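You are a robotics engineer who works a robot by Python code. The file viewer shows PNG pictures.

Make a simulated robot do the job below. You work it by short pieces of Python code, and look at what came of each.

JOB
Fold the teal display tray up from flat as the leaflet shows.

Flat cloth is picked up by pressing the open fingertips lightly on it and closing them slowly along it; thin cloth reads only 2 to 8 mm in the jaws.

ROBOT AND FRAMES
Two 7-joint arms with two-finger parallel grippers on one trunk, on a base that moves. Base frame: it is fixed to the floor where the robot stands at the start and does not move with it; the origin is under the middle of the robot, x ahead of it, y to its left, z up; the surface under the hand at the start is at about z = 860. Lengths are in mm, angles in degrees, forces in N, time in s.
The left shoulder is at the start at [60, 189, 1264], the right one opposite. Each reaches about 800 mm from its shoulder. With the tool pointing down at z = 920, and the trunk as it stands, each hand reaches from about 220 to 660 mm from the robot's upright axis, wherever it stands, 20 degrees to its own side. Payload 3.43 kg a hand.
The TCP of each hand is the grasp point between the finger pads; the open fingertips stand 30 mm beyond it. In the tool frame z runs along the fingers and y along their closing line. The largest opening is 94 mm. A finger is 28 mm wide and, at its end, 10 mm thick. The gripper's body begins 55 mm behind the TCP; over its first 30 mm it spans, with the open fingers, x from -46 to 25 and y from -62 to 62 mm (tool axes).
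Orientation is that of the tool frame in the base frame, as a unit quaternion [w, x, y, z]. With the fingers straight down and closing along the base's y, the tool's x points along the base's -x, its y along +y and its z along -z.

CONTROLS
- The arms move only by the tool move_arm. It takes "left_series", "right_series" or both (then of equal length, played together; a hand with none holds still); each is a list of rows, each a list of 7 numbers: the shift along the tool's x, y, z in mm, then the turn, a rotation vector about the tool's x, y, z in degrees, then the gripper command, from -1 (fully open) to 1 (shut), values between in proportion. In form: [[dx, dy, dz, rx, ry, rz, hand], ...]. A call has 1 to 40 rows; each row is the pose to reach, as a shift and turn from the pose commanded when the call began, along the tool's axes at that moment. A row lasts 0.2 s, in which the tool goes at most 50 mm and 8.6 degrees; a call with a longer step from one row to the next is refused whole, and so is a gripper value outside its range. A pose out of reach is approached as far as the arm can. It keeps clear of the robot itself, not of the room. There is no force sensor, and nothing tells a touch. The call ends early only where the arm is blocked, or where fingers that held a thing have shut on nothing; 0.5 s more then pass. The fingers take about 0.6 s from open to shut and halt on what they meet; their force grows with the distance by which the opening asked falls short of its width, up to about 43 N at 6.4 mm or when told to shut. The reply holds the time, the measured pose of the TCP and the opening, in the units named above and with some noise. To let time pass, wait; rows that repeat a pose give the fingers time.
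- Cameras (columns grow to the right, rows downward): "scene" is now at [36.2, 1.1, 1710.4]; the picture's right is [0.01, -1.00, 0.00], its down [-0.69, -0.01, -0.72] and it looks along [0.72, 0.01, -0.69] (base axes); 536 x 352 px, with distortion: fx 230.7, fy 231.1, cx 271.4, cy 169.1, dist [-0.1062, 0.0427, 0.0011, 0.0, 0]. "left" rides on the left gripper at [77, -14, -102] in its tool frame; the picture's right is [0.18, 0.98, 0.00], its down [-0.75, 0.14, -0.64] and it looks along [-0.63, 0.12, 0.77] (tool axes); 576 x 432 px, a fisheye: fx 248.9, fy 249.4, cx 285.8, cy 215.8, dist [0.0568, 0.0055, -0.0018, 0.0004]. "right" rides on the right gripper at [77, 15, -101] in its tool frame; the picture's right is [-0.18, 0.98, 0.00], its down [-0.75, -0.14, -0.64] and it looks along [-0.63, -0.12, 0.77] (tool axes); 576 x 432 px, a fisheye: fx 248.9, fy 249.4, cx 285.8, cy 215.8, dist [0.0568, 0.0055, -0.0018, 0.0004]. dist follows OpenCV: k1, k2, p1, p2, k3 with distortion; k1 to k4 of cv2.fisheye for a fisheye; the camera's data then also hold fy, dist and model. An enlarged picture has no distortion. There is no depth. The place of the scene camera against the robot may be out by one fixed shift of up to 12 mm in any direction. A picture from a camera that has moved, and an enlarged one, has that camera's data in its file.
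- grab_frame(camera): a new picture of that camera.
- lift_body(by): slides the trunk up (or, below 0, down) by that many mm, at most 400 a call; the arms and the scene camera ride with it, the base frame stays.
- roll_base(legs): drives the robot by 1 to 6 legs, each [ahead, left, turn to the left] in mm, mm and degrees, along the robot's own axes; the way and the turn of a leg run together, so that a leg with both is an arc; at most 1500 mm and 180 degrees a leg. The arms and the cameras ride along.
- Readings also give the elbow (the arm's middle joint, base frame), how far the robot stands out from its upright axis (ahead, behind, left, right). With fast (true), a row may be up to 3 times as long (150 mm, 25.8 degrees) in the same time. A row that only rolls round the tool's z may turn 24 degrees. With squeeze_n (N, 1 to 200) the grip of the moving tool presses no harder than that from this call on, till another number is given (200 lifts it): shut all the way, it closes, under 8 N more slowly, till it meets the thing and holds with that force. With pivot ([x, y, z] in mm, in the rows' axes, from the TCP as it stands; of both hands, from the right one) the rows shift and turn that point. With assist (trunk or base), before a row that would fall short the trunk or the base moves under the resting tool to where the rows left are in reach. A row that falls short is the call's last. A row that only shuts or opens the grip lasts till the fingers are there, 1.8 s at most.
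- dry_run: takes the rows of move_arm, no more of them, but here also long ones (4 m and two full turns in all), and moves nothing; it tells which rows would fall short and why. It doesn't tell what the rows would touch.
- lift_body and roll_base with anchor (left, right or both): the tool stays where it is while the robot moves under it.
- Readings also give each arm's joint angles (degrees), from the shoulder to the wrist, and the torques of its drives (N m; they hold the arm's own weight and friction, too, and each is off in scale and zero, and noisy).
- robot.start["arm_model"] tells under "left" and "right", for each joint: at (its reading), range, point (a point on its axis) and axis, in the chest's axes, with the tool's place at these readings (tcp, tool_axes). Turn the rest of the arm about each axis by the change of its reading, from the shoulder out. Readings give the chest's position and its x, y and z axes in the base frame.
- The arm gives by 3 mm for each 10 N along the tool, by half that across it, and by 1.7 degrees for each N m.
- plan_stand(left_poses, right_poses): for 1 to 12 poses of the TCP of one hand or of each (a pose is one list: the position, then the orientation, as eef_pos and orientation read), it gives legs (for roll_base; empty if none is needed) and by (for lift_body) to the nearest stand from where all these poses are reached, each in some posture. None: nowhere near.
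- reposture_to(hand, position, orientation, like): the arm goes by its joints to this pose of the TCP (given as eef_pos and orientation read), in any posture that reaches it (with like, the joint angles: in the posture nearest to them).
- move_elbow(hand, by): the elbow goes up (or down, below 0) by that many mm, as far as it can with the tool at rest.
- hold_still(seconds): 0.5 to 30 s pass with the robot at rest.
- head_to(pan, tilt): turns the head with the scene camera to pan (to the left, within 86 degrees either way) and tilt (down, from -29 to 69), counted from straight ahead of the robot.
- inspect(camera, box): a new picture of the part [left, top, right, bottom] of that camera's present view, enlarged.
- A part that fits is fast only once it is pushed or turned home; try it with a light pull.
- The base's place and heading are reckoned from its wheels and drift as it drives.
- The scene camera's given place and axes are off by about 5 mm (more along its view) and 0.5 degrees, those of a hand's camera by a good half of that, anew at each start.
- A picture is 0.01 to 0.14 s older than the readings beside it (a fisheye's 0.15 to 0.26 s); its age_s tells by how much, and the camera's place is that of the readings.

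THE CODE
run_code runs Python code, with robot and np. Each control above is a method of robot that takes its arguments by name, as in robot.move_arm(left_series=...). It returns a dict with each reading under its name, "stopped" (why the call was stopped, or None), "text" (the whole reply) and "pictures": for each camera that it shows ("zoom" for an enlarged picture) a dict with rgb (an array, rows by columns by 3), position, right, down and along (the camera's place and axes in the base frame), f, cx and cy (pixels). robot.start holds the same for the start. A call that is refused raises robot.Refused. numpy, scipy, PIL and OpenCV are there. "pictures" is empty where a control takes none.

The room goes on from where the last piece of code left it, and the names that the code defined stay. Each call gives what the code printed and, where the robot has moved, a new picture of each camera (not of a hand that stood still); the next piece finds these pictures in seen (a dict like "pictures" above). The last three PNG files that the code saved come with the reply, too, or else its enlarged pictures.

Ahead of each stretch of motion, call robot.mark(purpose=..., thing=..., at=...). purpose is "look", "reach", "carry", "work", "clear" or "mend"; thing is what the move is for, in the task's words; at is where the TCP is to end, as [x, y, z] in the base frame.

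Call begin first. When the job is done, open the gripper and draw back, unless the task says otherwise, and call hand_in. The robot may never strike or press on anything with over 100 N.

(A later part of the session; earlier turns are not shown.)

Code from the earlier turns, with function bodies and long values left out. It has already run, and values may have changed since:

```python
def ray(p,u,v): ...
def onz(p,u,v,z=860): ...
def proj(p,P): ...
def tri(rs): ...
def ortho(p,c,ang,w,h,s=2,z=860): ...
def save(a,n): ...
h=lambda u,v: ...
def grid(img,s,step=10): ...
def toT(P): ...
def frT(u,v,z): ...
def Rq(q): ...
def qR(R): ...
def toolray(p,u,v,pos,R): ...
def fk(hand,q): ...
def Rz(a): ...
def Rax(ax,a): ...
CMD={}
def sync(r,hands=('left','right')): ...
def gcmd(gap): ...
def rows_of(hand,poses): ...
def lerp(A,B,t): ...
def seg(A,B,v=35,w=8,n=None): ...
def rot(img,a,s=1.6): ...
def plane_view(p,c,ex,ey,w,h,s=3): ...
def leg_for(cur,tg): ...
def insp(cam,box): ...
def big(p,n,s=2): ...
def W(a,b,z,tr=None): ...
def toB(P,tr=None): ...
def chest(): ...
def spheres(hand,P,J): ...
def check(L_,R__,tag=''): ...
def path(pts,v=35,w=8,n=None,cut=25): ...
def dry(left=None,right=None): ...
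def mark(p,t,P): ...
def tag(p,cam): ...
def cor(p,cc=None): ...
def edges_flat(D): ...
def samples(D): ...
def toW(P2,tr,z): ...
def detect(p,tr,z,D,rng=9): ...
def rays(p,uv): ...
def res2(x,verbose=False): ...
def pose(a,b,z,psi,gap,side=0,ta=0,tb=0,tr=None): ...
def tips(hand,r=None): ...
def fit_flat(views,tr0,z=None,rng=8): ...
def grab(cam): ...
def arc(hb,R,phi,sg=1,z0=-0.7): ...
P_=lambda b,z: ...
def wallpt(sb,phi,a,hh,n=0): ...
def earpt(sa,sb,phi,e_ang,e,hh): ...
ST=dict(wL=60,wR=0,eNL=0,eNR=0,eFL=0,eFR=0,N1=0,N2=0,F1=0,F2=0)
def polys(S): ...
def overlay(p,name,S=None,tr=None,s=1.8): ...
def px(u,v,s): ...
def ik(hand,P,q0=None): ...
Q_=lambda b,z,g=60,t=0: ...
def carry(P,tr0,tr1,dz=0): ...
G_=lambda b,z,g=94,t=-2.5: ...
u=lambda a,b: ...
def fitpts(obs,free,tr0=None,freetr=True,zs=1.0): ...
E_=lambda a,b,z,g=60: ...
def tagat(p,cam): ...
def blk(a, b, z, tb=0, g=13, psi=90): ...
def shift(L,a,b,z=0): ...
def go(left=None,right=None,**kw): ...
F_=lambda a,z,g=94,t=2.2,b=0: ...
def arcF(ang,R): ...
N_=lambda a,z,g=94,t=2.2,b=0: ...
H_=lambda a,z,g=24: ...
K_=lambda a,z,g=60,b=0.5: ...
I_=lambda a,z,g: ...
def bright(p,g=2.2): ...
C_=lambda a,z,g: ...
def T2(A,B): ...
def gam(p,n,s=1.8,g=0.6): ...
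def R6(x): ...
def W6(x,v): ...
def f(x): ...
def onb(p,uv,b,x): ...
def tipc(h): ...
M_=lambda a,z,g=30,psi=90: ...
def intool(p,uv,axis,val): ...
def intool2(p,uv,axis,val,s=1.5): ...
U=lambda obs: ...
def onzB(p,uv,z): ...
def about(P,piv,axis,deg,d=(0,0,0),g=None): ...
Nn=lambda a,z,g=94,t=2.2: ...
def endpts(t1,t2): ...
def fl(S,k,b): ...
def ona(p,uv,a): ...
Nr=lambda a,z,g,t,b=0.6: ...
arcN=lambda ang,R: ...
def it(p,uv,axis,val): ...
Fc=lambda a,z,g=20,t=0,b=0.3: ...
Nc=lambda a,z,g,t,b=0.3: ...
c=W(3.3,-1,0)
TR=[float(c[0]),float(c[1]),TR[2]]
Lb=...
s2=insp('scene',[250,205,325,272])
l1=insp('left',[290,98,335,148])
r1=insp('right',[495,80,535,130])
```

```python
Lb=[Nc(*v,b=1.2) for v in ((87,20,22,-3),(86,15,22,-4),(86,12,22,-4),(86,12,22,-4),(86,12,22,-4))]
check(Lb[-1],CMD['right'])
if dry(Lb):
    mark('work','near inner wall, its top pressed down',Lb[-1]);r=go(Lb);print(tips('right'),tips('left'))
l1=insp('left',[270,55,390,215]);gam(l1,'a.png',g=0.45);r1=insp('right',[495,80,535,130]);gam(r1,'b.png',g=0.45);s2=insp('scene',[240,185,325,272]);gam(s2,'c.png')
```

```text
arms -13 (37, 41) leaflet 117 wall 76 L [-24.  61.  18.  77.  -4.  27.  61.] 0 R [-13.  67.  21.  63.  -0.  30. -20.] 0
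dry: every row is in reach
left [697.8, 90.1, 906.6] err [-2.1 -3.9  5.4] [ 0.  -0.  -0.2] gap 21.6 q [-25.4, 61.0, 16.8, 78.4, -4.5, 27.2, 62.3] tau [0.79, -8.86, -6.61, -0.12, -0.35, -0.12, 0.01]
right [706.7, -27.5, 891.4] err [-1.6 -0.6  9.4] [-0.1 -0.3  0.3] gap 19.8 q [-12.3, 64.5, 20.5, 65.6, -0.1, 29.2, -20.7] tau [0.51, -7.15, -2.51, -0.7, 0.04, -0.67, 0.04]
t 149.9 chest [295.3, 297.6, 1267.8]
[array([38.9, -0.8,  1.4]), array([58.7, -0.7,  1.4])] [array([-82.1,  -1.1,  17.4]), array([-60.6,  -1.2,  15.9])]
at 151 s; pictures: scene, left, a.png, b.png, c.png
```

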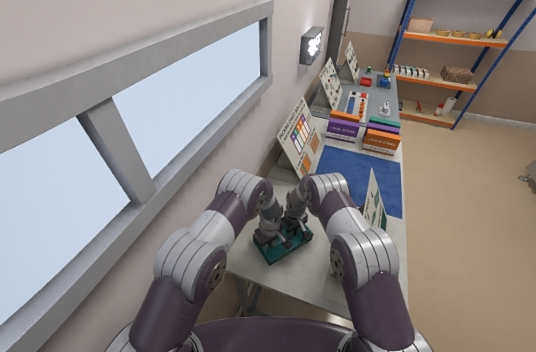

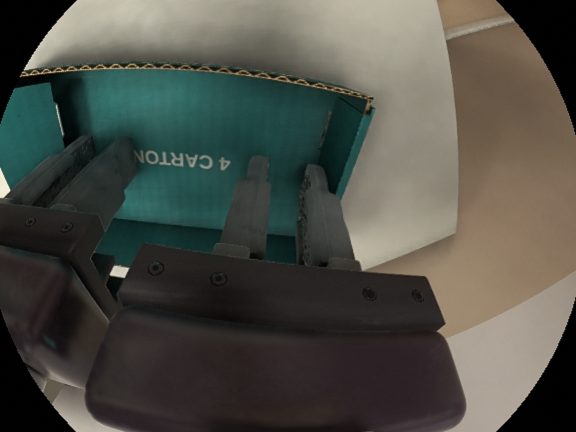

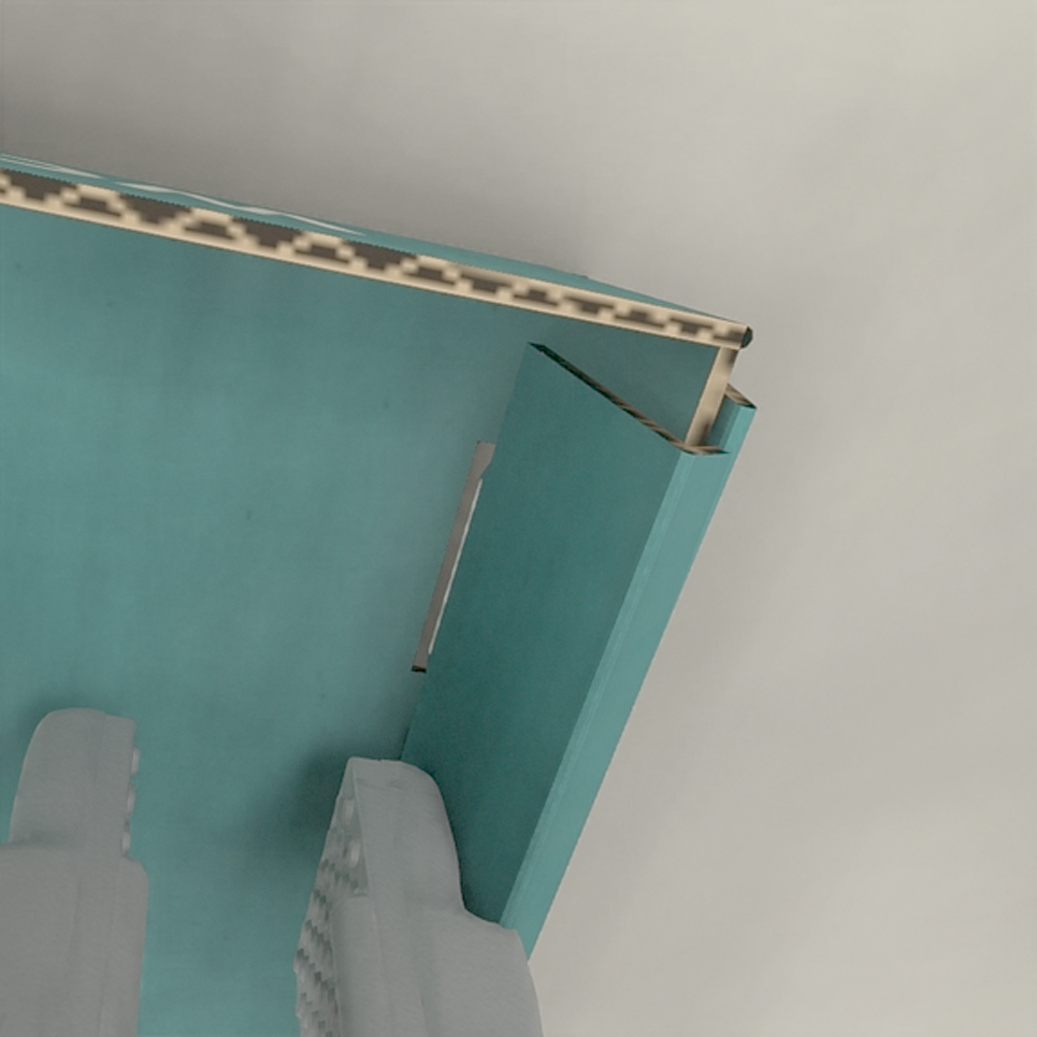

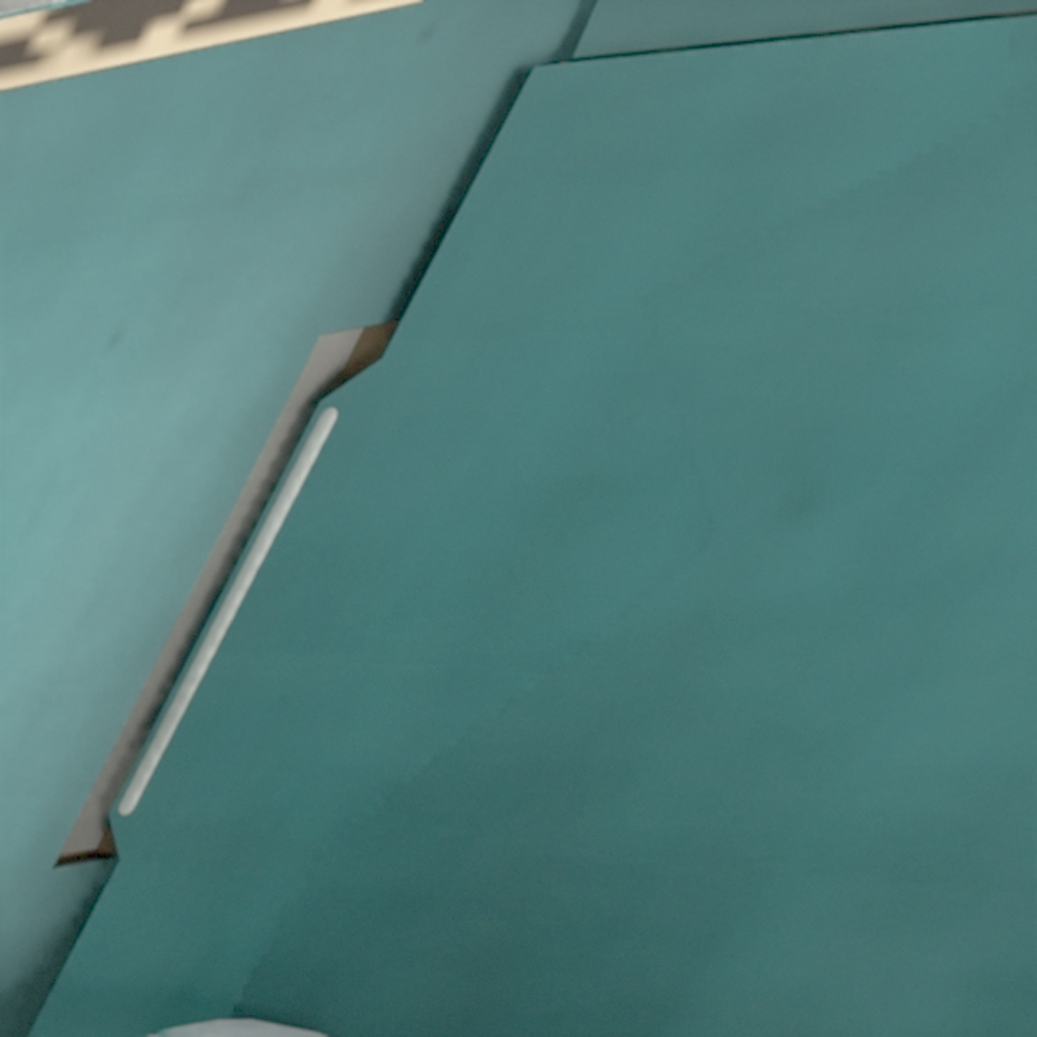

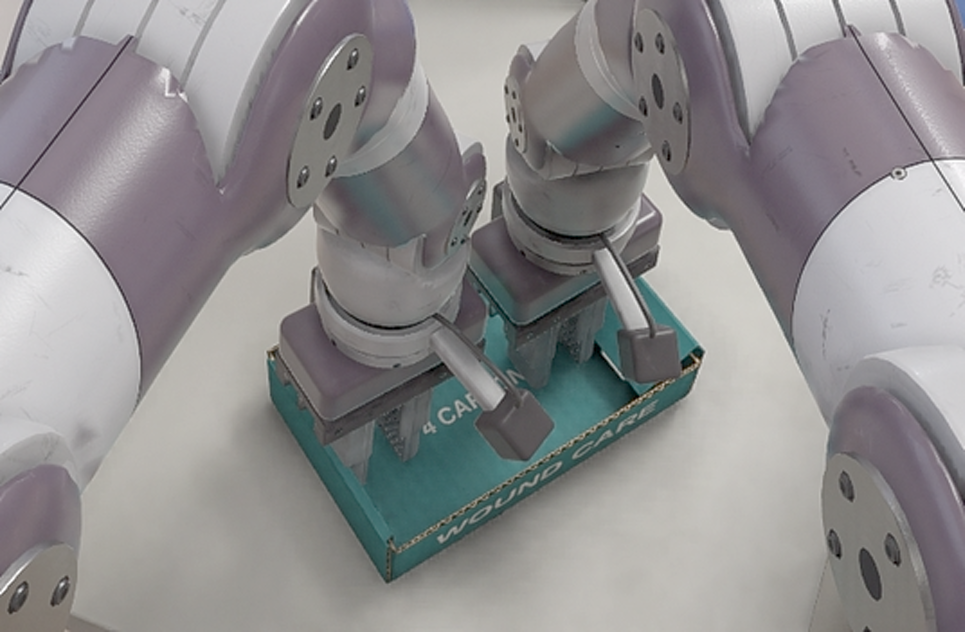

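```python
l1=insp('left',[310,165,360,215]);gam(l1,'a.png',g=0.45);r1=insp('right',[490,150,576,240]);gam(r1,'b.png',g=0.45);s1=insp('scene',[258,242,276,258]);gam(s1,'c.png',g=0.45)
```

```text
at 151 s; pictures: a.png, b.png, c.png
```

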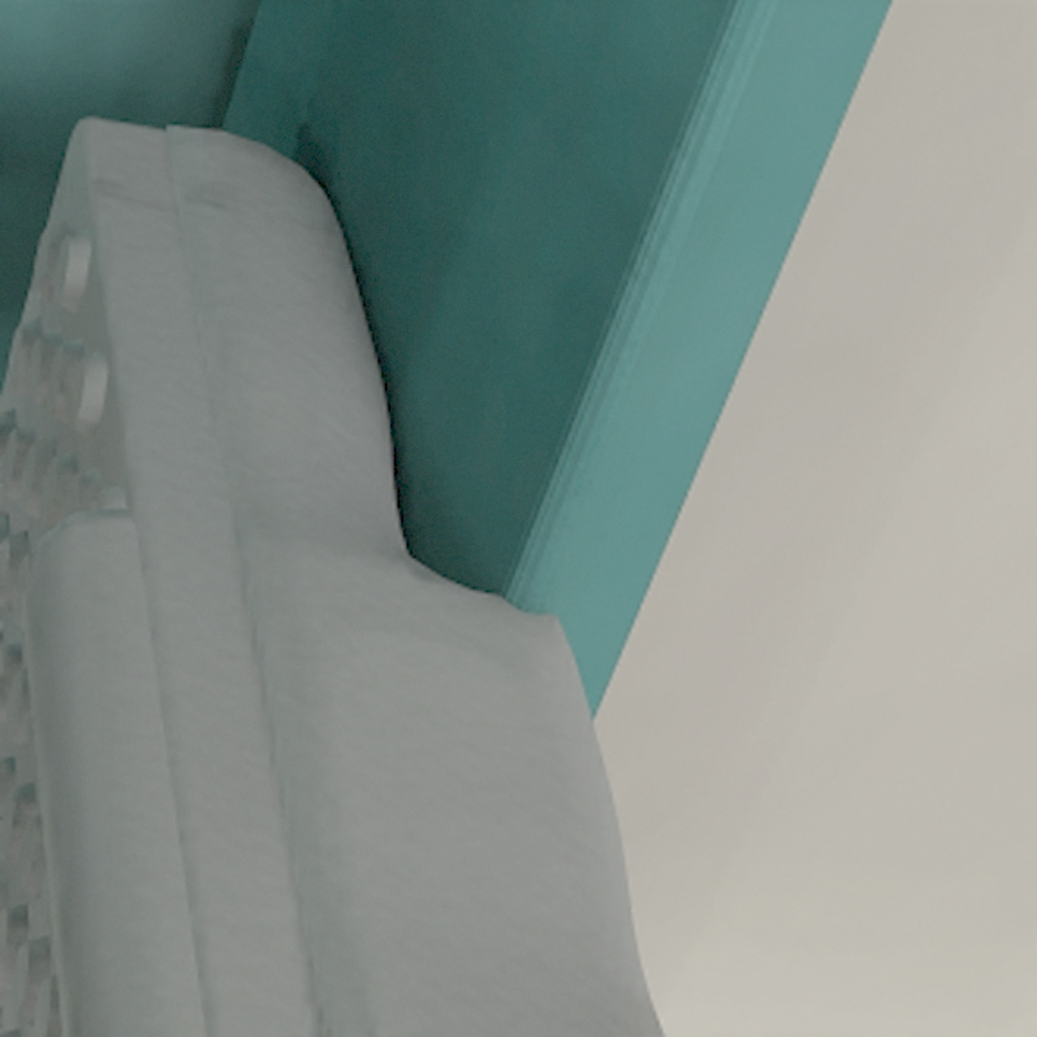

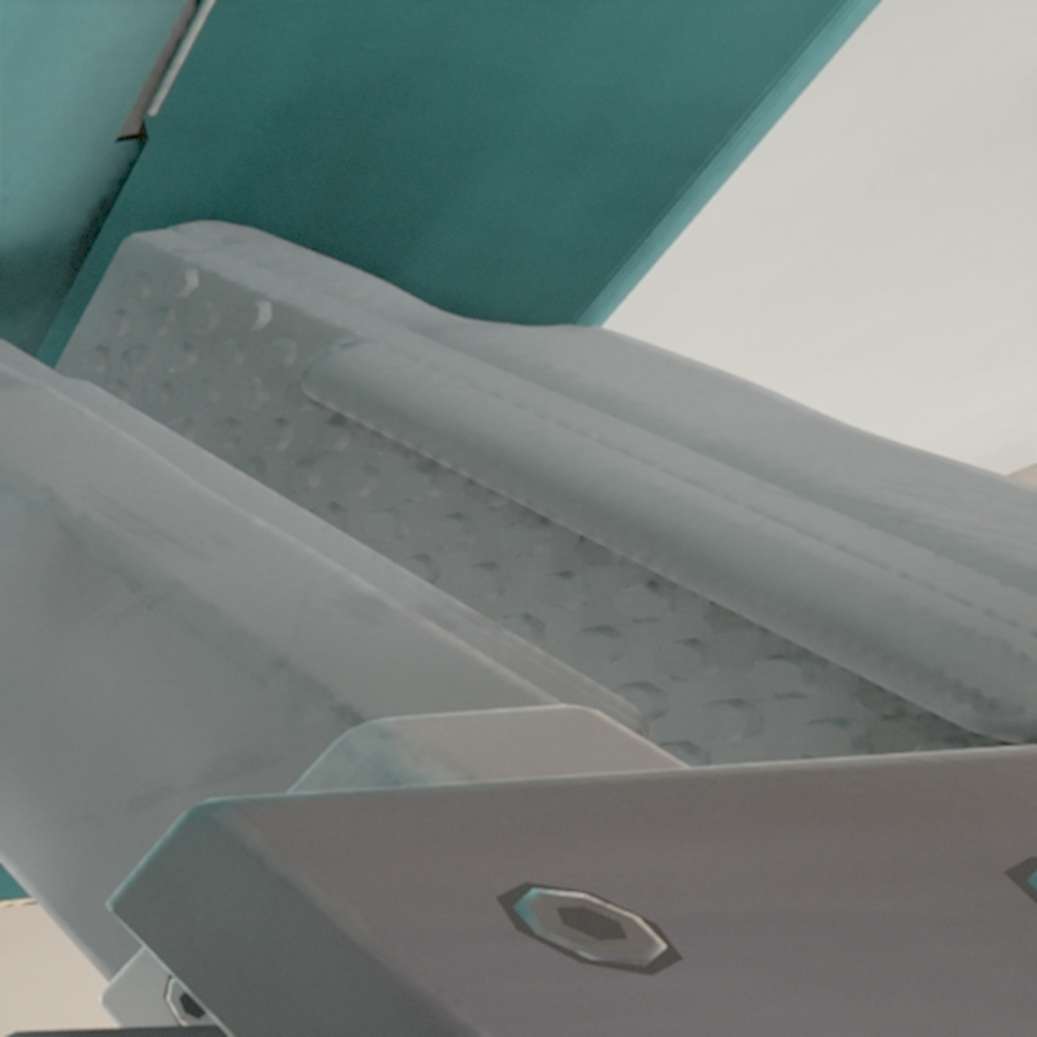

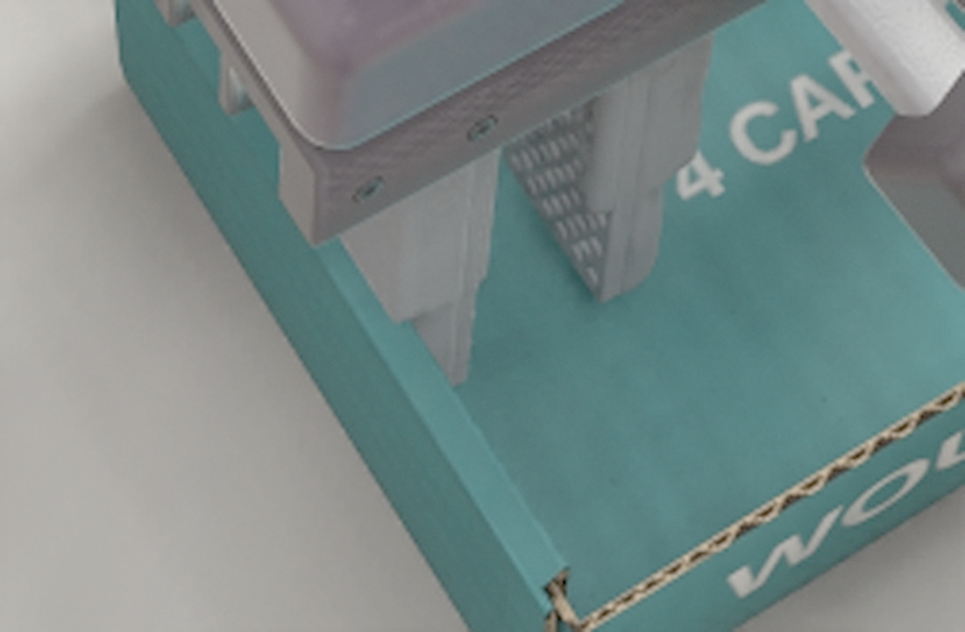

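```python
Lb=[Nc(*v,b=1.2) for v in ((86,9,22,-3),(86,4,22,-2.5),(86,0,22,-2.5),(86,-1,22,-2.5),(86,-1,22,-2.5),(86,-1,22,-2.5))]
mark('work','near inner wall, its top pressed down',Lb[-1]);r=go(Lb);print(tips('right'),tips('left'))
l1=insp('left',[270,55,390,215]);gam(l1,'a.png',g=0.45);r1=insp('right',[495,80,535,130]);gam(r1,'b.png',g=0.45)
```

```text
left [698.0, 89.3, 893.9] err [-1.8 -5.4  5.4] [-0.3 -0.3 -0.2] gap 21.0 q [-25.0, 62.2, 17.7, 77.9, -3.4, 23.9, 60.9] tau [2.33, -8.82, -3.46, 1.92, -0.35, 2.2, -0.01]
right [706.8, -27.5, 891.4] err [-1.5 -0.6  9.4] [ 0.  -0.2  0.3] gap 19.8 q [-12.4, 64.4, 20.5, 65.8, 0.1, 29.2, -20.8] tau [1.34, -6.97, -2.95, -1.52, -0.25, -0.93, 0.01]
t 151.8 chest [295.7, 296.2, 1267.2]
[array([38.8, -0.7,  1.4]), array([58.6, -0.6,  1.4])] [array([-80.1,  -0.8,   4.3]), array([-59.1,  -0.9,   3.5])]
at 152 s; pictures: scene, left, a.png, b.png
```

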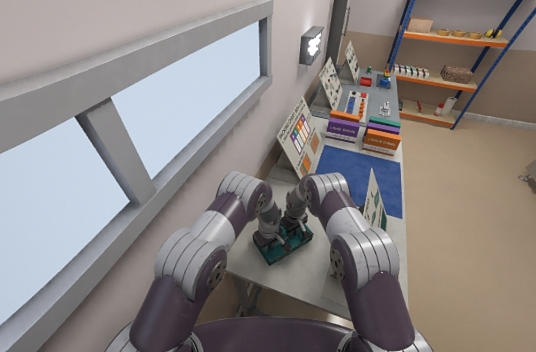

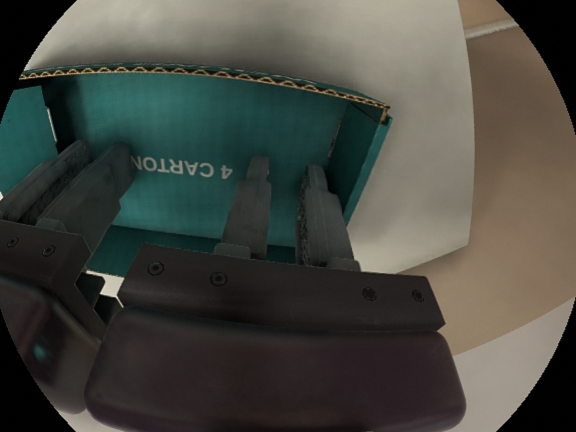

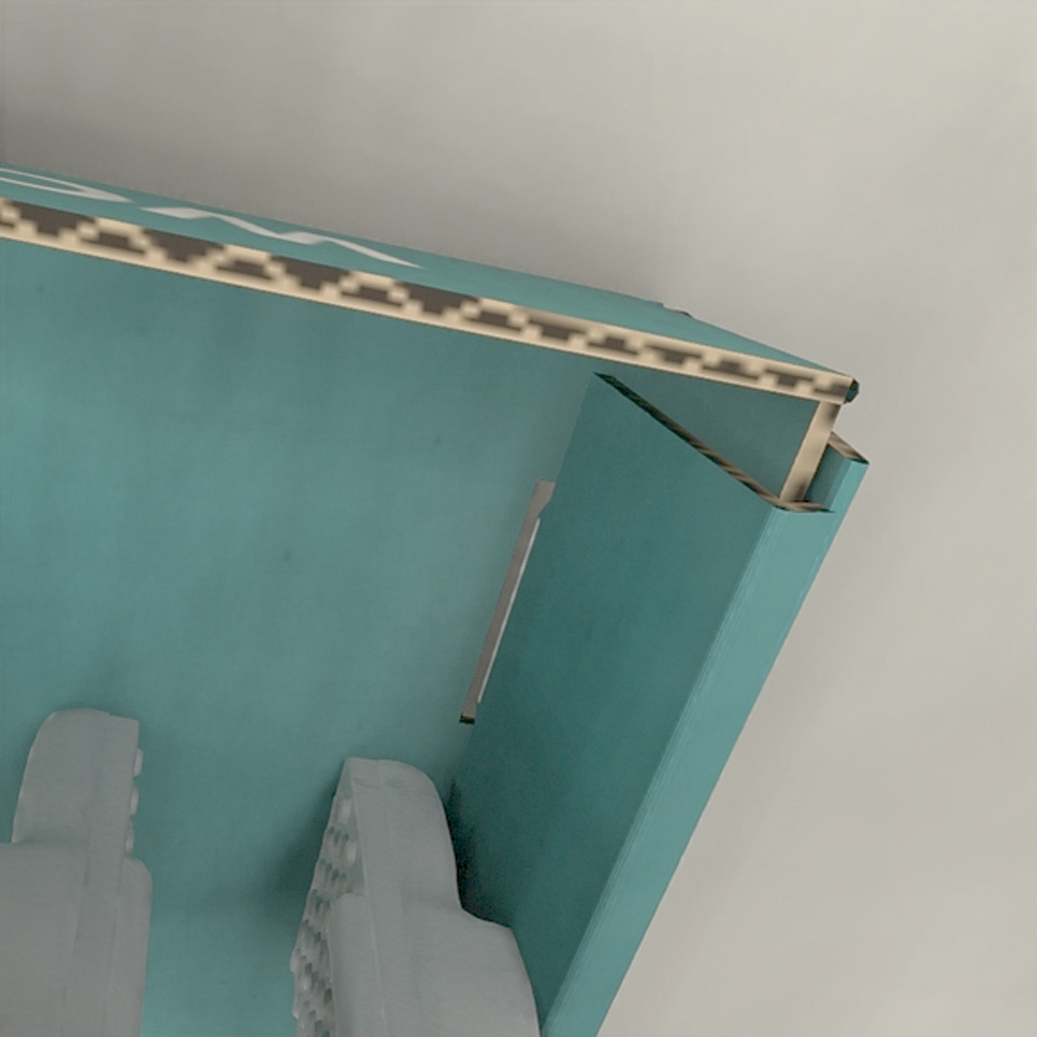

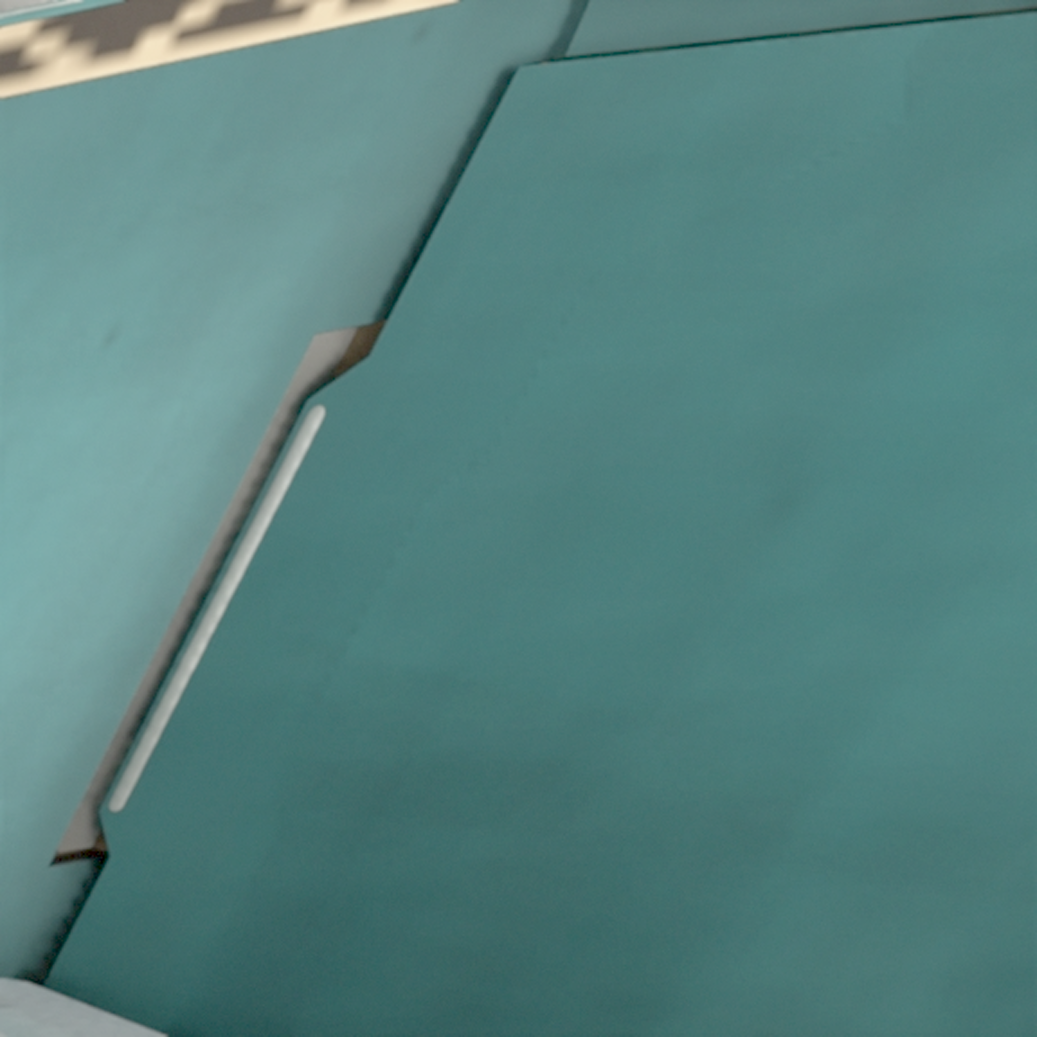

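```python
l1=insp('left',[270,55,390,215]);gam(l1,'a.png',g=0.45)
print('slot inner edge',onzB(l1,(538,482),1.6),onzB(l1,(460,722),1.6))
print('rim in',onzB(l1,(775,508),46.5),onzB(l1,(541,1034),46.5),'rim out',onzB(l1,(868,462),44),onzB(l1,(598,1034),44))
r1=insp('right',[120,60,290,240]);gam(r1,'b.png',g=0.45)
```

```text
slot inner edge [-93.  -44.9   1.6] [-92.9 -20.1   1.6]
rim in [-93.9 -58.3  46.5] [-93.6 -15.2  46.5] rim out [-99.7 -61.3  44. ] [-99.6 -14.   44. ]
at 152 s; pictures: a.png, b.png
```

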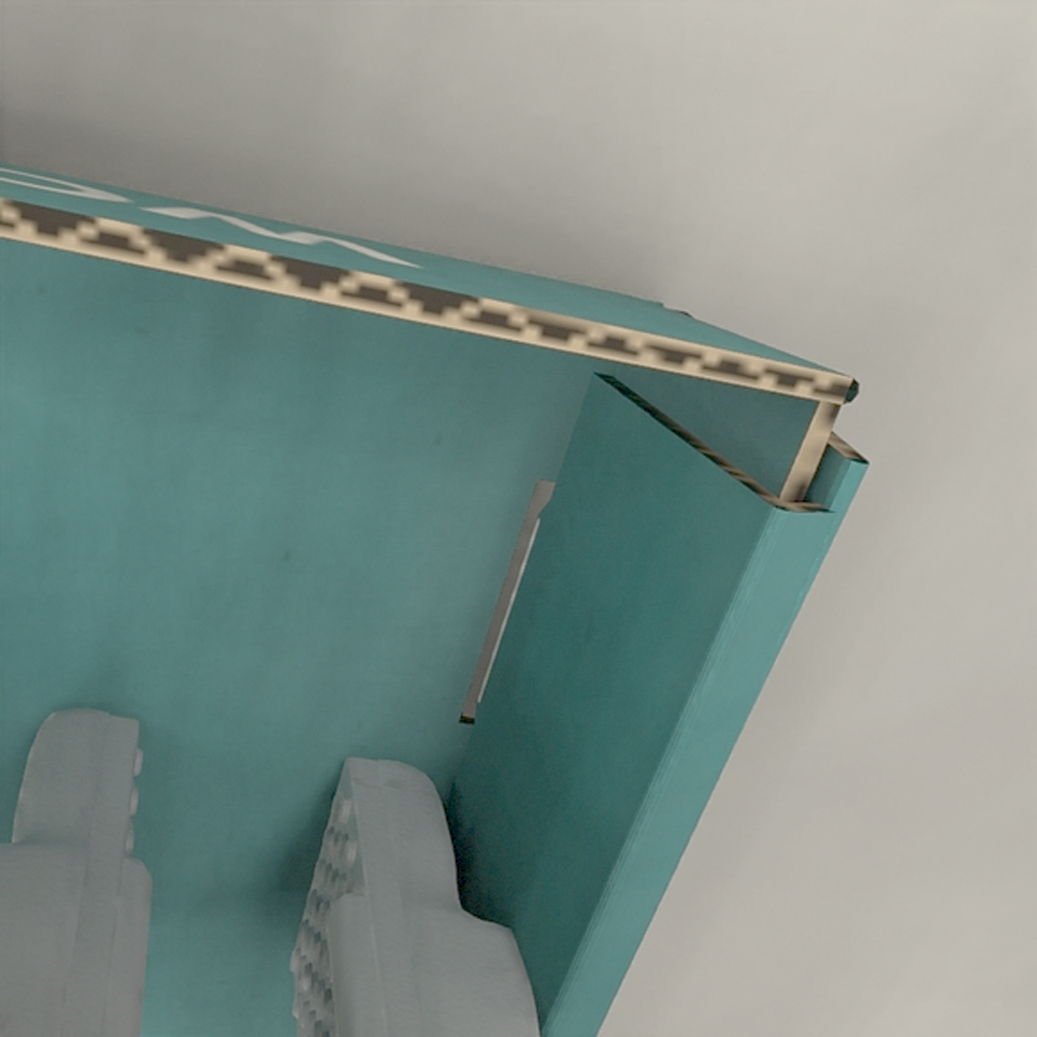

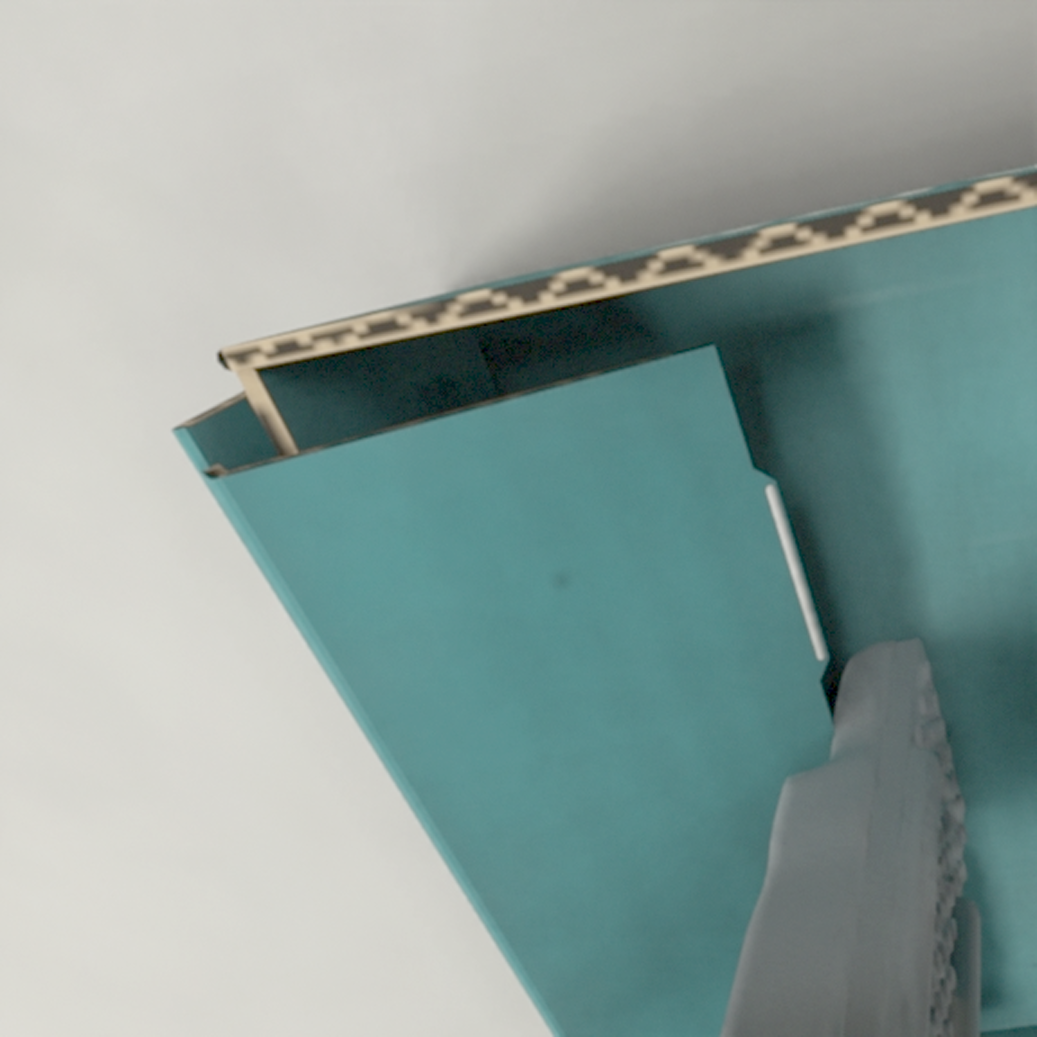

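```python
Ic=lambda a,z,g=30,t=0,b=0.3:pose(a,b,z,90,g,1,ta=t)
La=[Nc(*v,b=1.0) for v in ((85.5,-5,22,-2.5),(83.5,-9,22,-2.5),(81.5,-9.5,22,-2.5))]
Ra=[CMD['right']]*2+[Fc(*v) for v in ((57.5,3),(56,14),(56,28),(62,43,24),(78,55,28))]+[Ic(72,56),Ic(83,50),Ic(84,40)]
for P in Ra[2:6]: check(Nc(80,3,21,-2.5),P)
if dry(La,Ra):
    mark('reach','far inner wall',Ra[-1]);r=go(La,Ra);print(tips('right'),tips('left'))
ST.update(N1=90,N2=180,F1=82,F2=133,wL=84,wR=84)
s2=insp('scene',[250,205,325,272]);overlay(bright(s2),'a.png')
```

```text
arms -21 (37, 41) leaflet 118 wall 75 L [-25.  63.  18.  77.  -3.  25.  60.] 0 R [-13.  65.  20.  65.  -0.  30. -20.] 0
 arms -19 (37, 41) leaflet 120 wall 75 L [-25.  63.  18.  77.  -3.  25.  60.] 0 R [-13.  63.  20.  67.  -0.  30. -20.] 0
 arms -8 (37, 41) leaflet 122 wall 75 L [-25.  63.  18.  77.  -3.  25.  60.] 0 R [-13.  60.  20.  68.  -0.  31. -20.] 0
 arms 1 (36, 46) leaflet 123 wall 75 L [-25.  63.  18.  77.  -3.  25.  60.] 0 R [-12.  58.  20.  69.  -0.  32. -20.] 0
dry: every row is in reach
left [698.4, 89.0, 891.6] err [-1.6 -1.2 11.6] [-0.5 -0.2 -0.1] gap 20.5 q [-25.0, 62.7, 17.5, 77.4, -2.8, 24.1, 60.3] tau [-1.85, -3.49, -2.64, -0.36, 0.07, -2.3, 0.03]
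right [708.7, -78.4, 934.6] err [-2.9 -0.8  4.6] [-0.4 -0.2  0.2] gap 31.0 q [-6.7, 61.0, 18.3, 65.5, -0.3, 34.9, -26.1] tau [-0.19, -12.81, -5.5, -2.33, 0.12, 0.0, 0.02]
t 154.4 chest [295.2, 299.8, 1266.4]
[array([84.4, -2.6, 44.5]), array([115.4,  -2.5,  44.7])] [array([-79.4,  -0.5,   2. ]), array([-58.9,  -0.6,   1.3])]
at 154 s; pictures: scene, right, a.png
```

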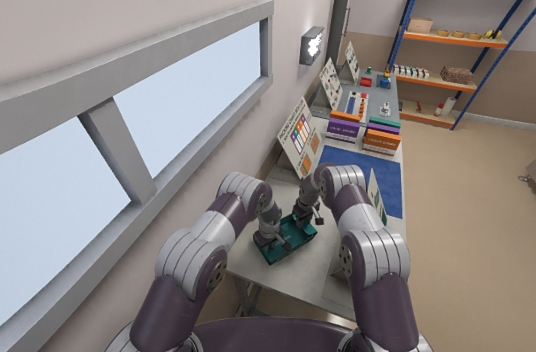

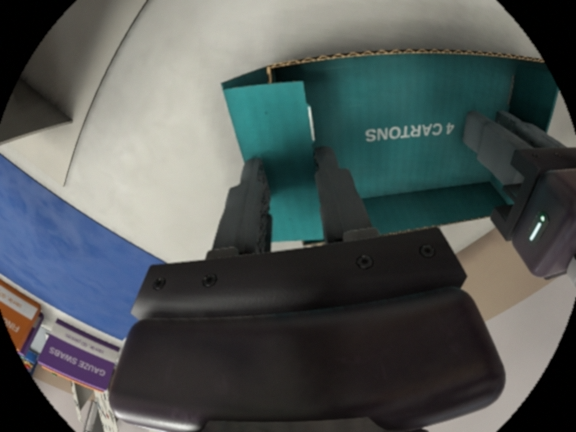

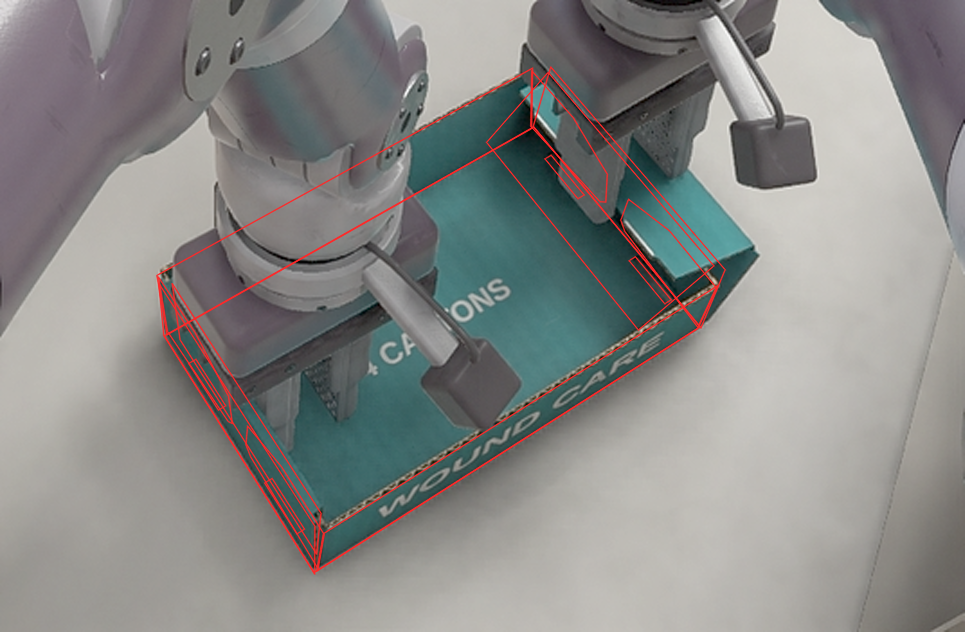

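```python
l1=insp('left',[0,50,140,290]);gam(l1,'a.png',g=0.5);r1=insp('right',[200,50,380,230]);overlay(bright(r1),'b.png')
```

```text
at 154 s; pictures: a.png, b.png
```

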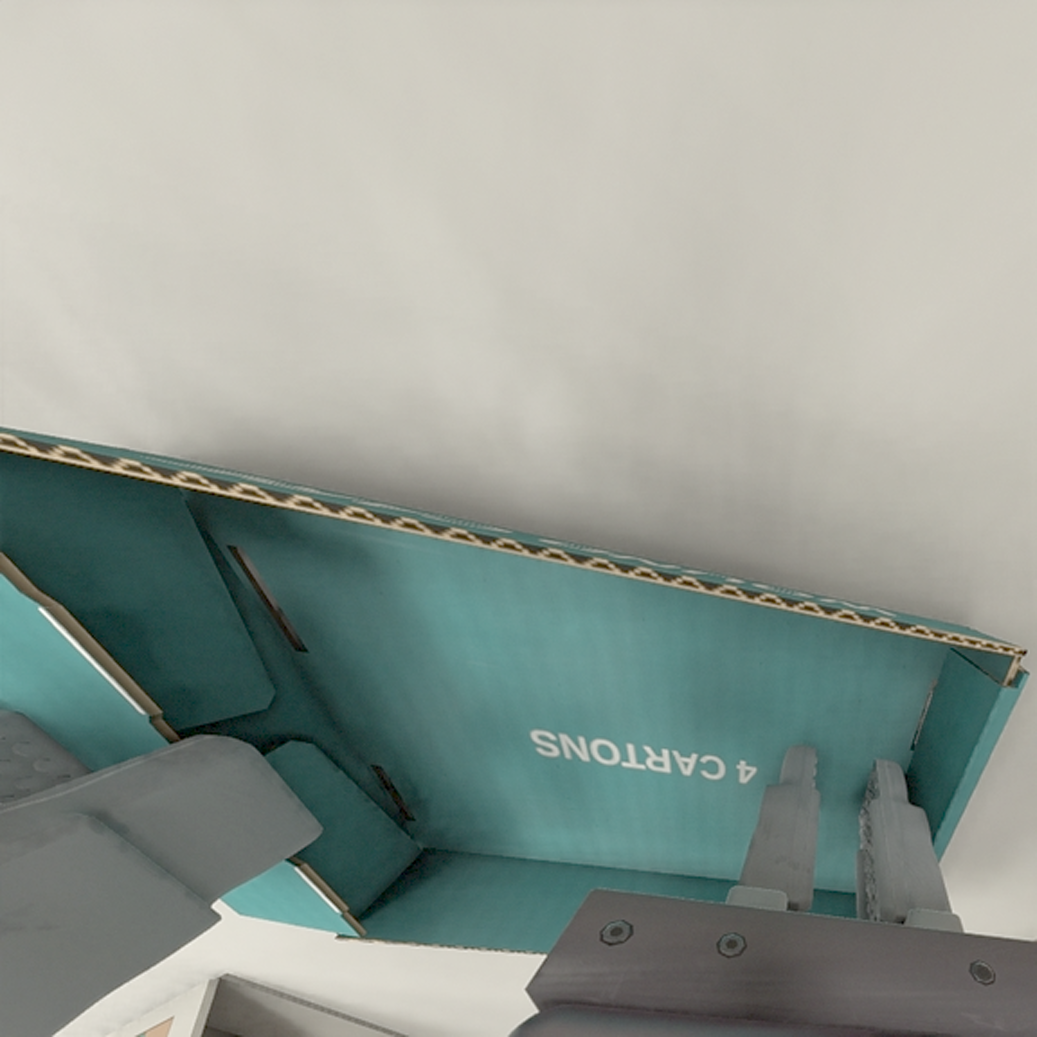

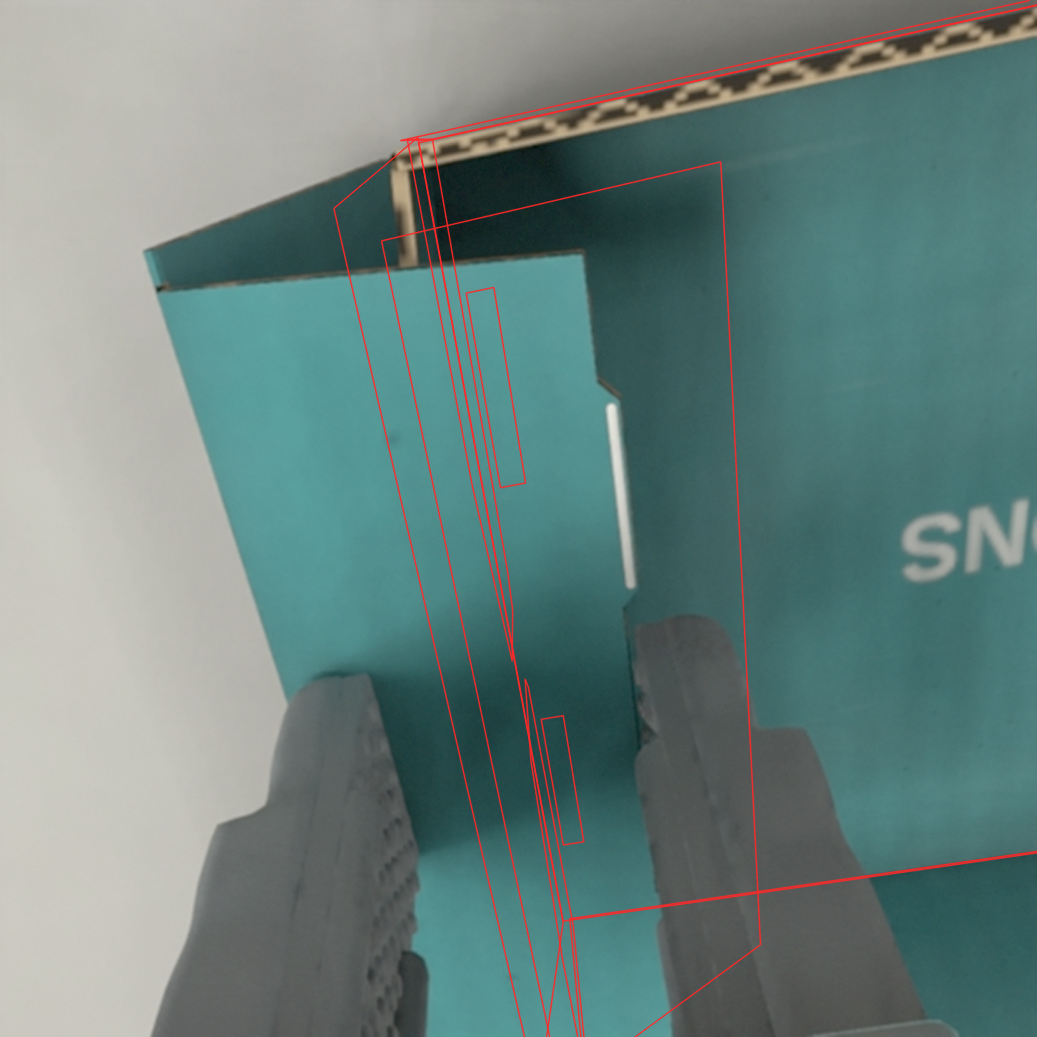

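```python
Fc=lambda a,z,g=20,t=0,b=3.5:F_(a,z,g,t,b)
Ic=lambda a,z,g=30,t=0,b=3.5:pose(a,b,z,90,g,1,ta=t)
Ra=[Fc(*v) for v in ((116,49,34),(126,49,45),(136,42,55),(136,26,55))]
Rb=[Fc(*v) for v in ((128,26,55),(119,32,55),(110,35,55),(103,35,55),(102,31,55))]
for P in (Ra[2],Ra[3],Rb[-1]): check(Nc(80,2,21,-2.5),P)
if dry(None,Ra+Rb):
    mark('mend','far end wall, back upright',Rb[-1]);r=go(None,Ra+Rb);print(tips('right'),tips('left'))
ST.update(F1=88,F2=133)
s2=insp('scene',[250,205,325,272]);overlay(bright(s2),'a.png')
```

```text
arms 50 (37, 41) leaflet 114 wall 73 L [-25.  63.  17.  76.  -3.  26.  60.] 0 R [ -6.  63.  18.  60.   0.  38. -27.] 0
 arms 44 (37, 41) leaflet 116 wall 73 L [-25.  63.  17.  76.  -3.  26.  60.] 0 R [ -6.  66.  18.  58.   0.  38. -27.] 0
 arms 15 (37, 41) leaflet 119 wall 73 L [-25.  63.  17.  76.  -3.  26.  60.] 0 R [-10.  63.  18.  65.   0.  34. -23.] 0
dry: every row is in reach
left [698.5, 88.8, 891.6] err [-1.5 -1.4 11.6] [-0.4 -0.1 -0.2] gap 20.2 q [-25.0, 62.6, 17.5, 77.4, -2.8, 24.2, 60.3] tau [-2.1, -3.26, -3.17, -0.84, 0.07, -2.48, 0.07]
right [709.6, -52.8, 923.6] err [-3.4  0.1  2.6] [-0.4 -0.5  0. ] gap 55.3 q [-9.6, 60.9, 19.7, 66.5, -0.5, 32.4, -22.8] tau [-1.32, -13.73, -6.36, -2.76, 0.54, 0.12, 0.0]
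t 156.6 chest [295.9, 298.6, 1267.1]
[array([46.7,  0.3, 33.4]), array([102. ,   0.4,  33.8])] [array([-79.1,  -0.5,   2. ]), array([-58.9,  -0.6,   1.3])]
at 157 s; pictures: scene, right, a.png
```

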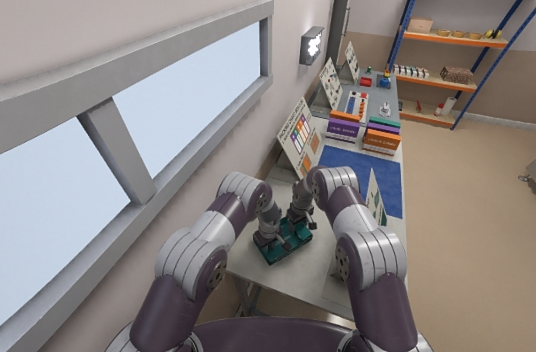

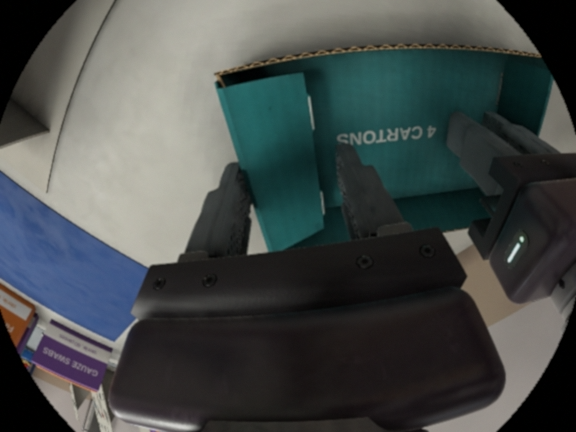

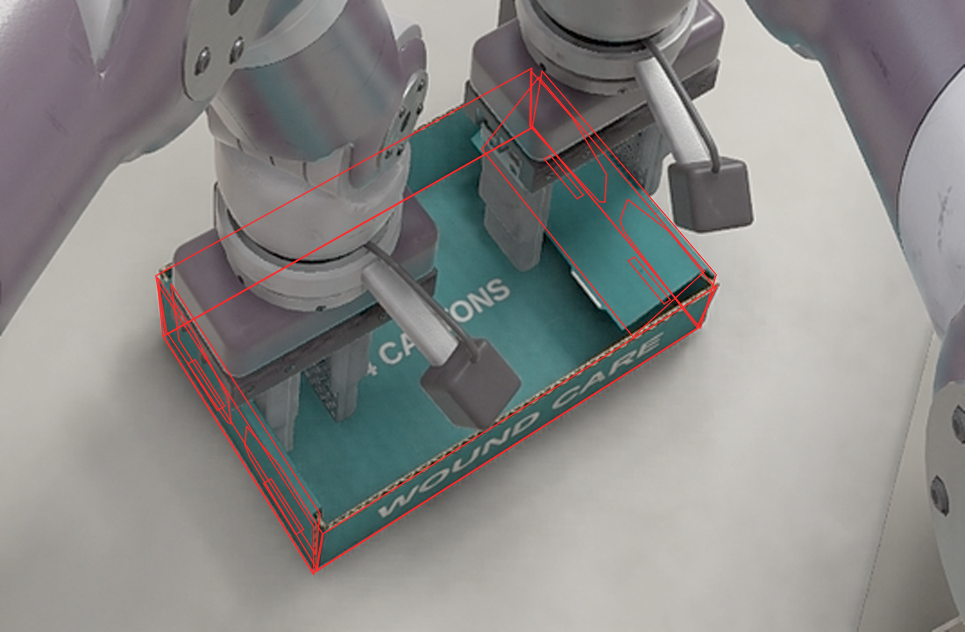

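```python
l1=insp('left',[0,50,140,290]);gam(l1,'a.png',g=0.5);r1=insp('right',[190,50,380,230]);overlay(bright(r1),'b.png')
```

```text
at 157 s; pictures: a.png, b.png
```

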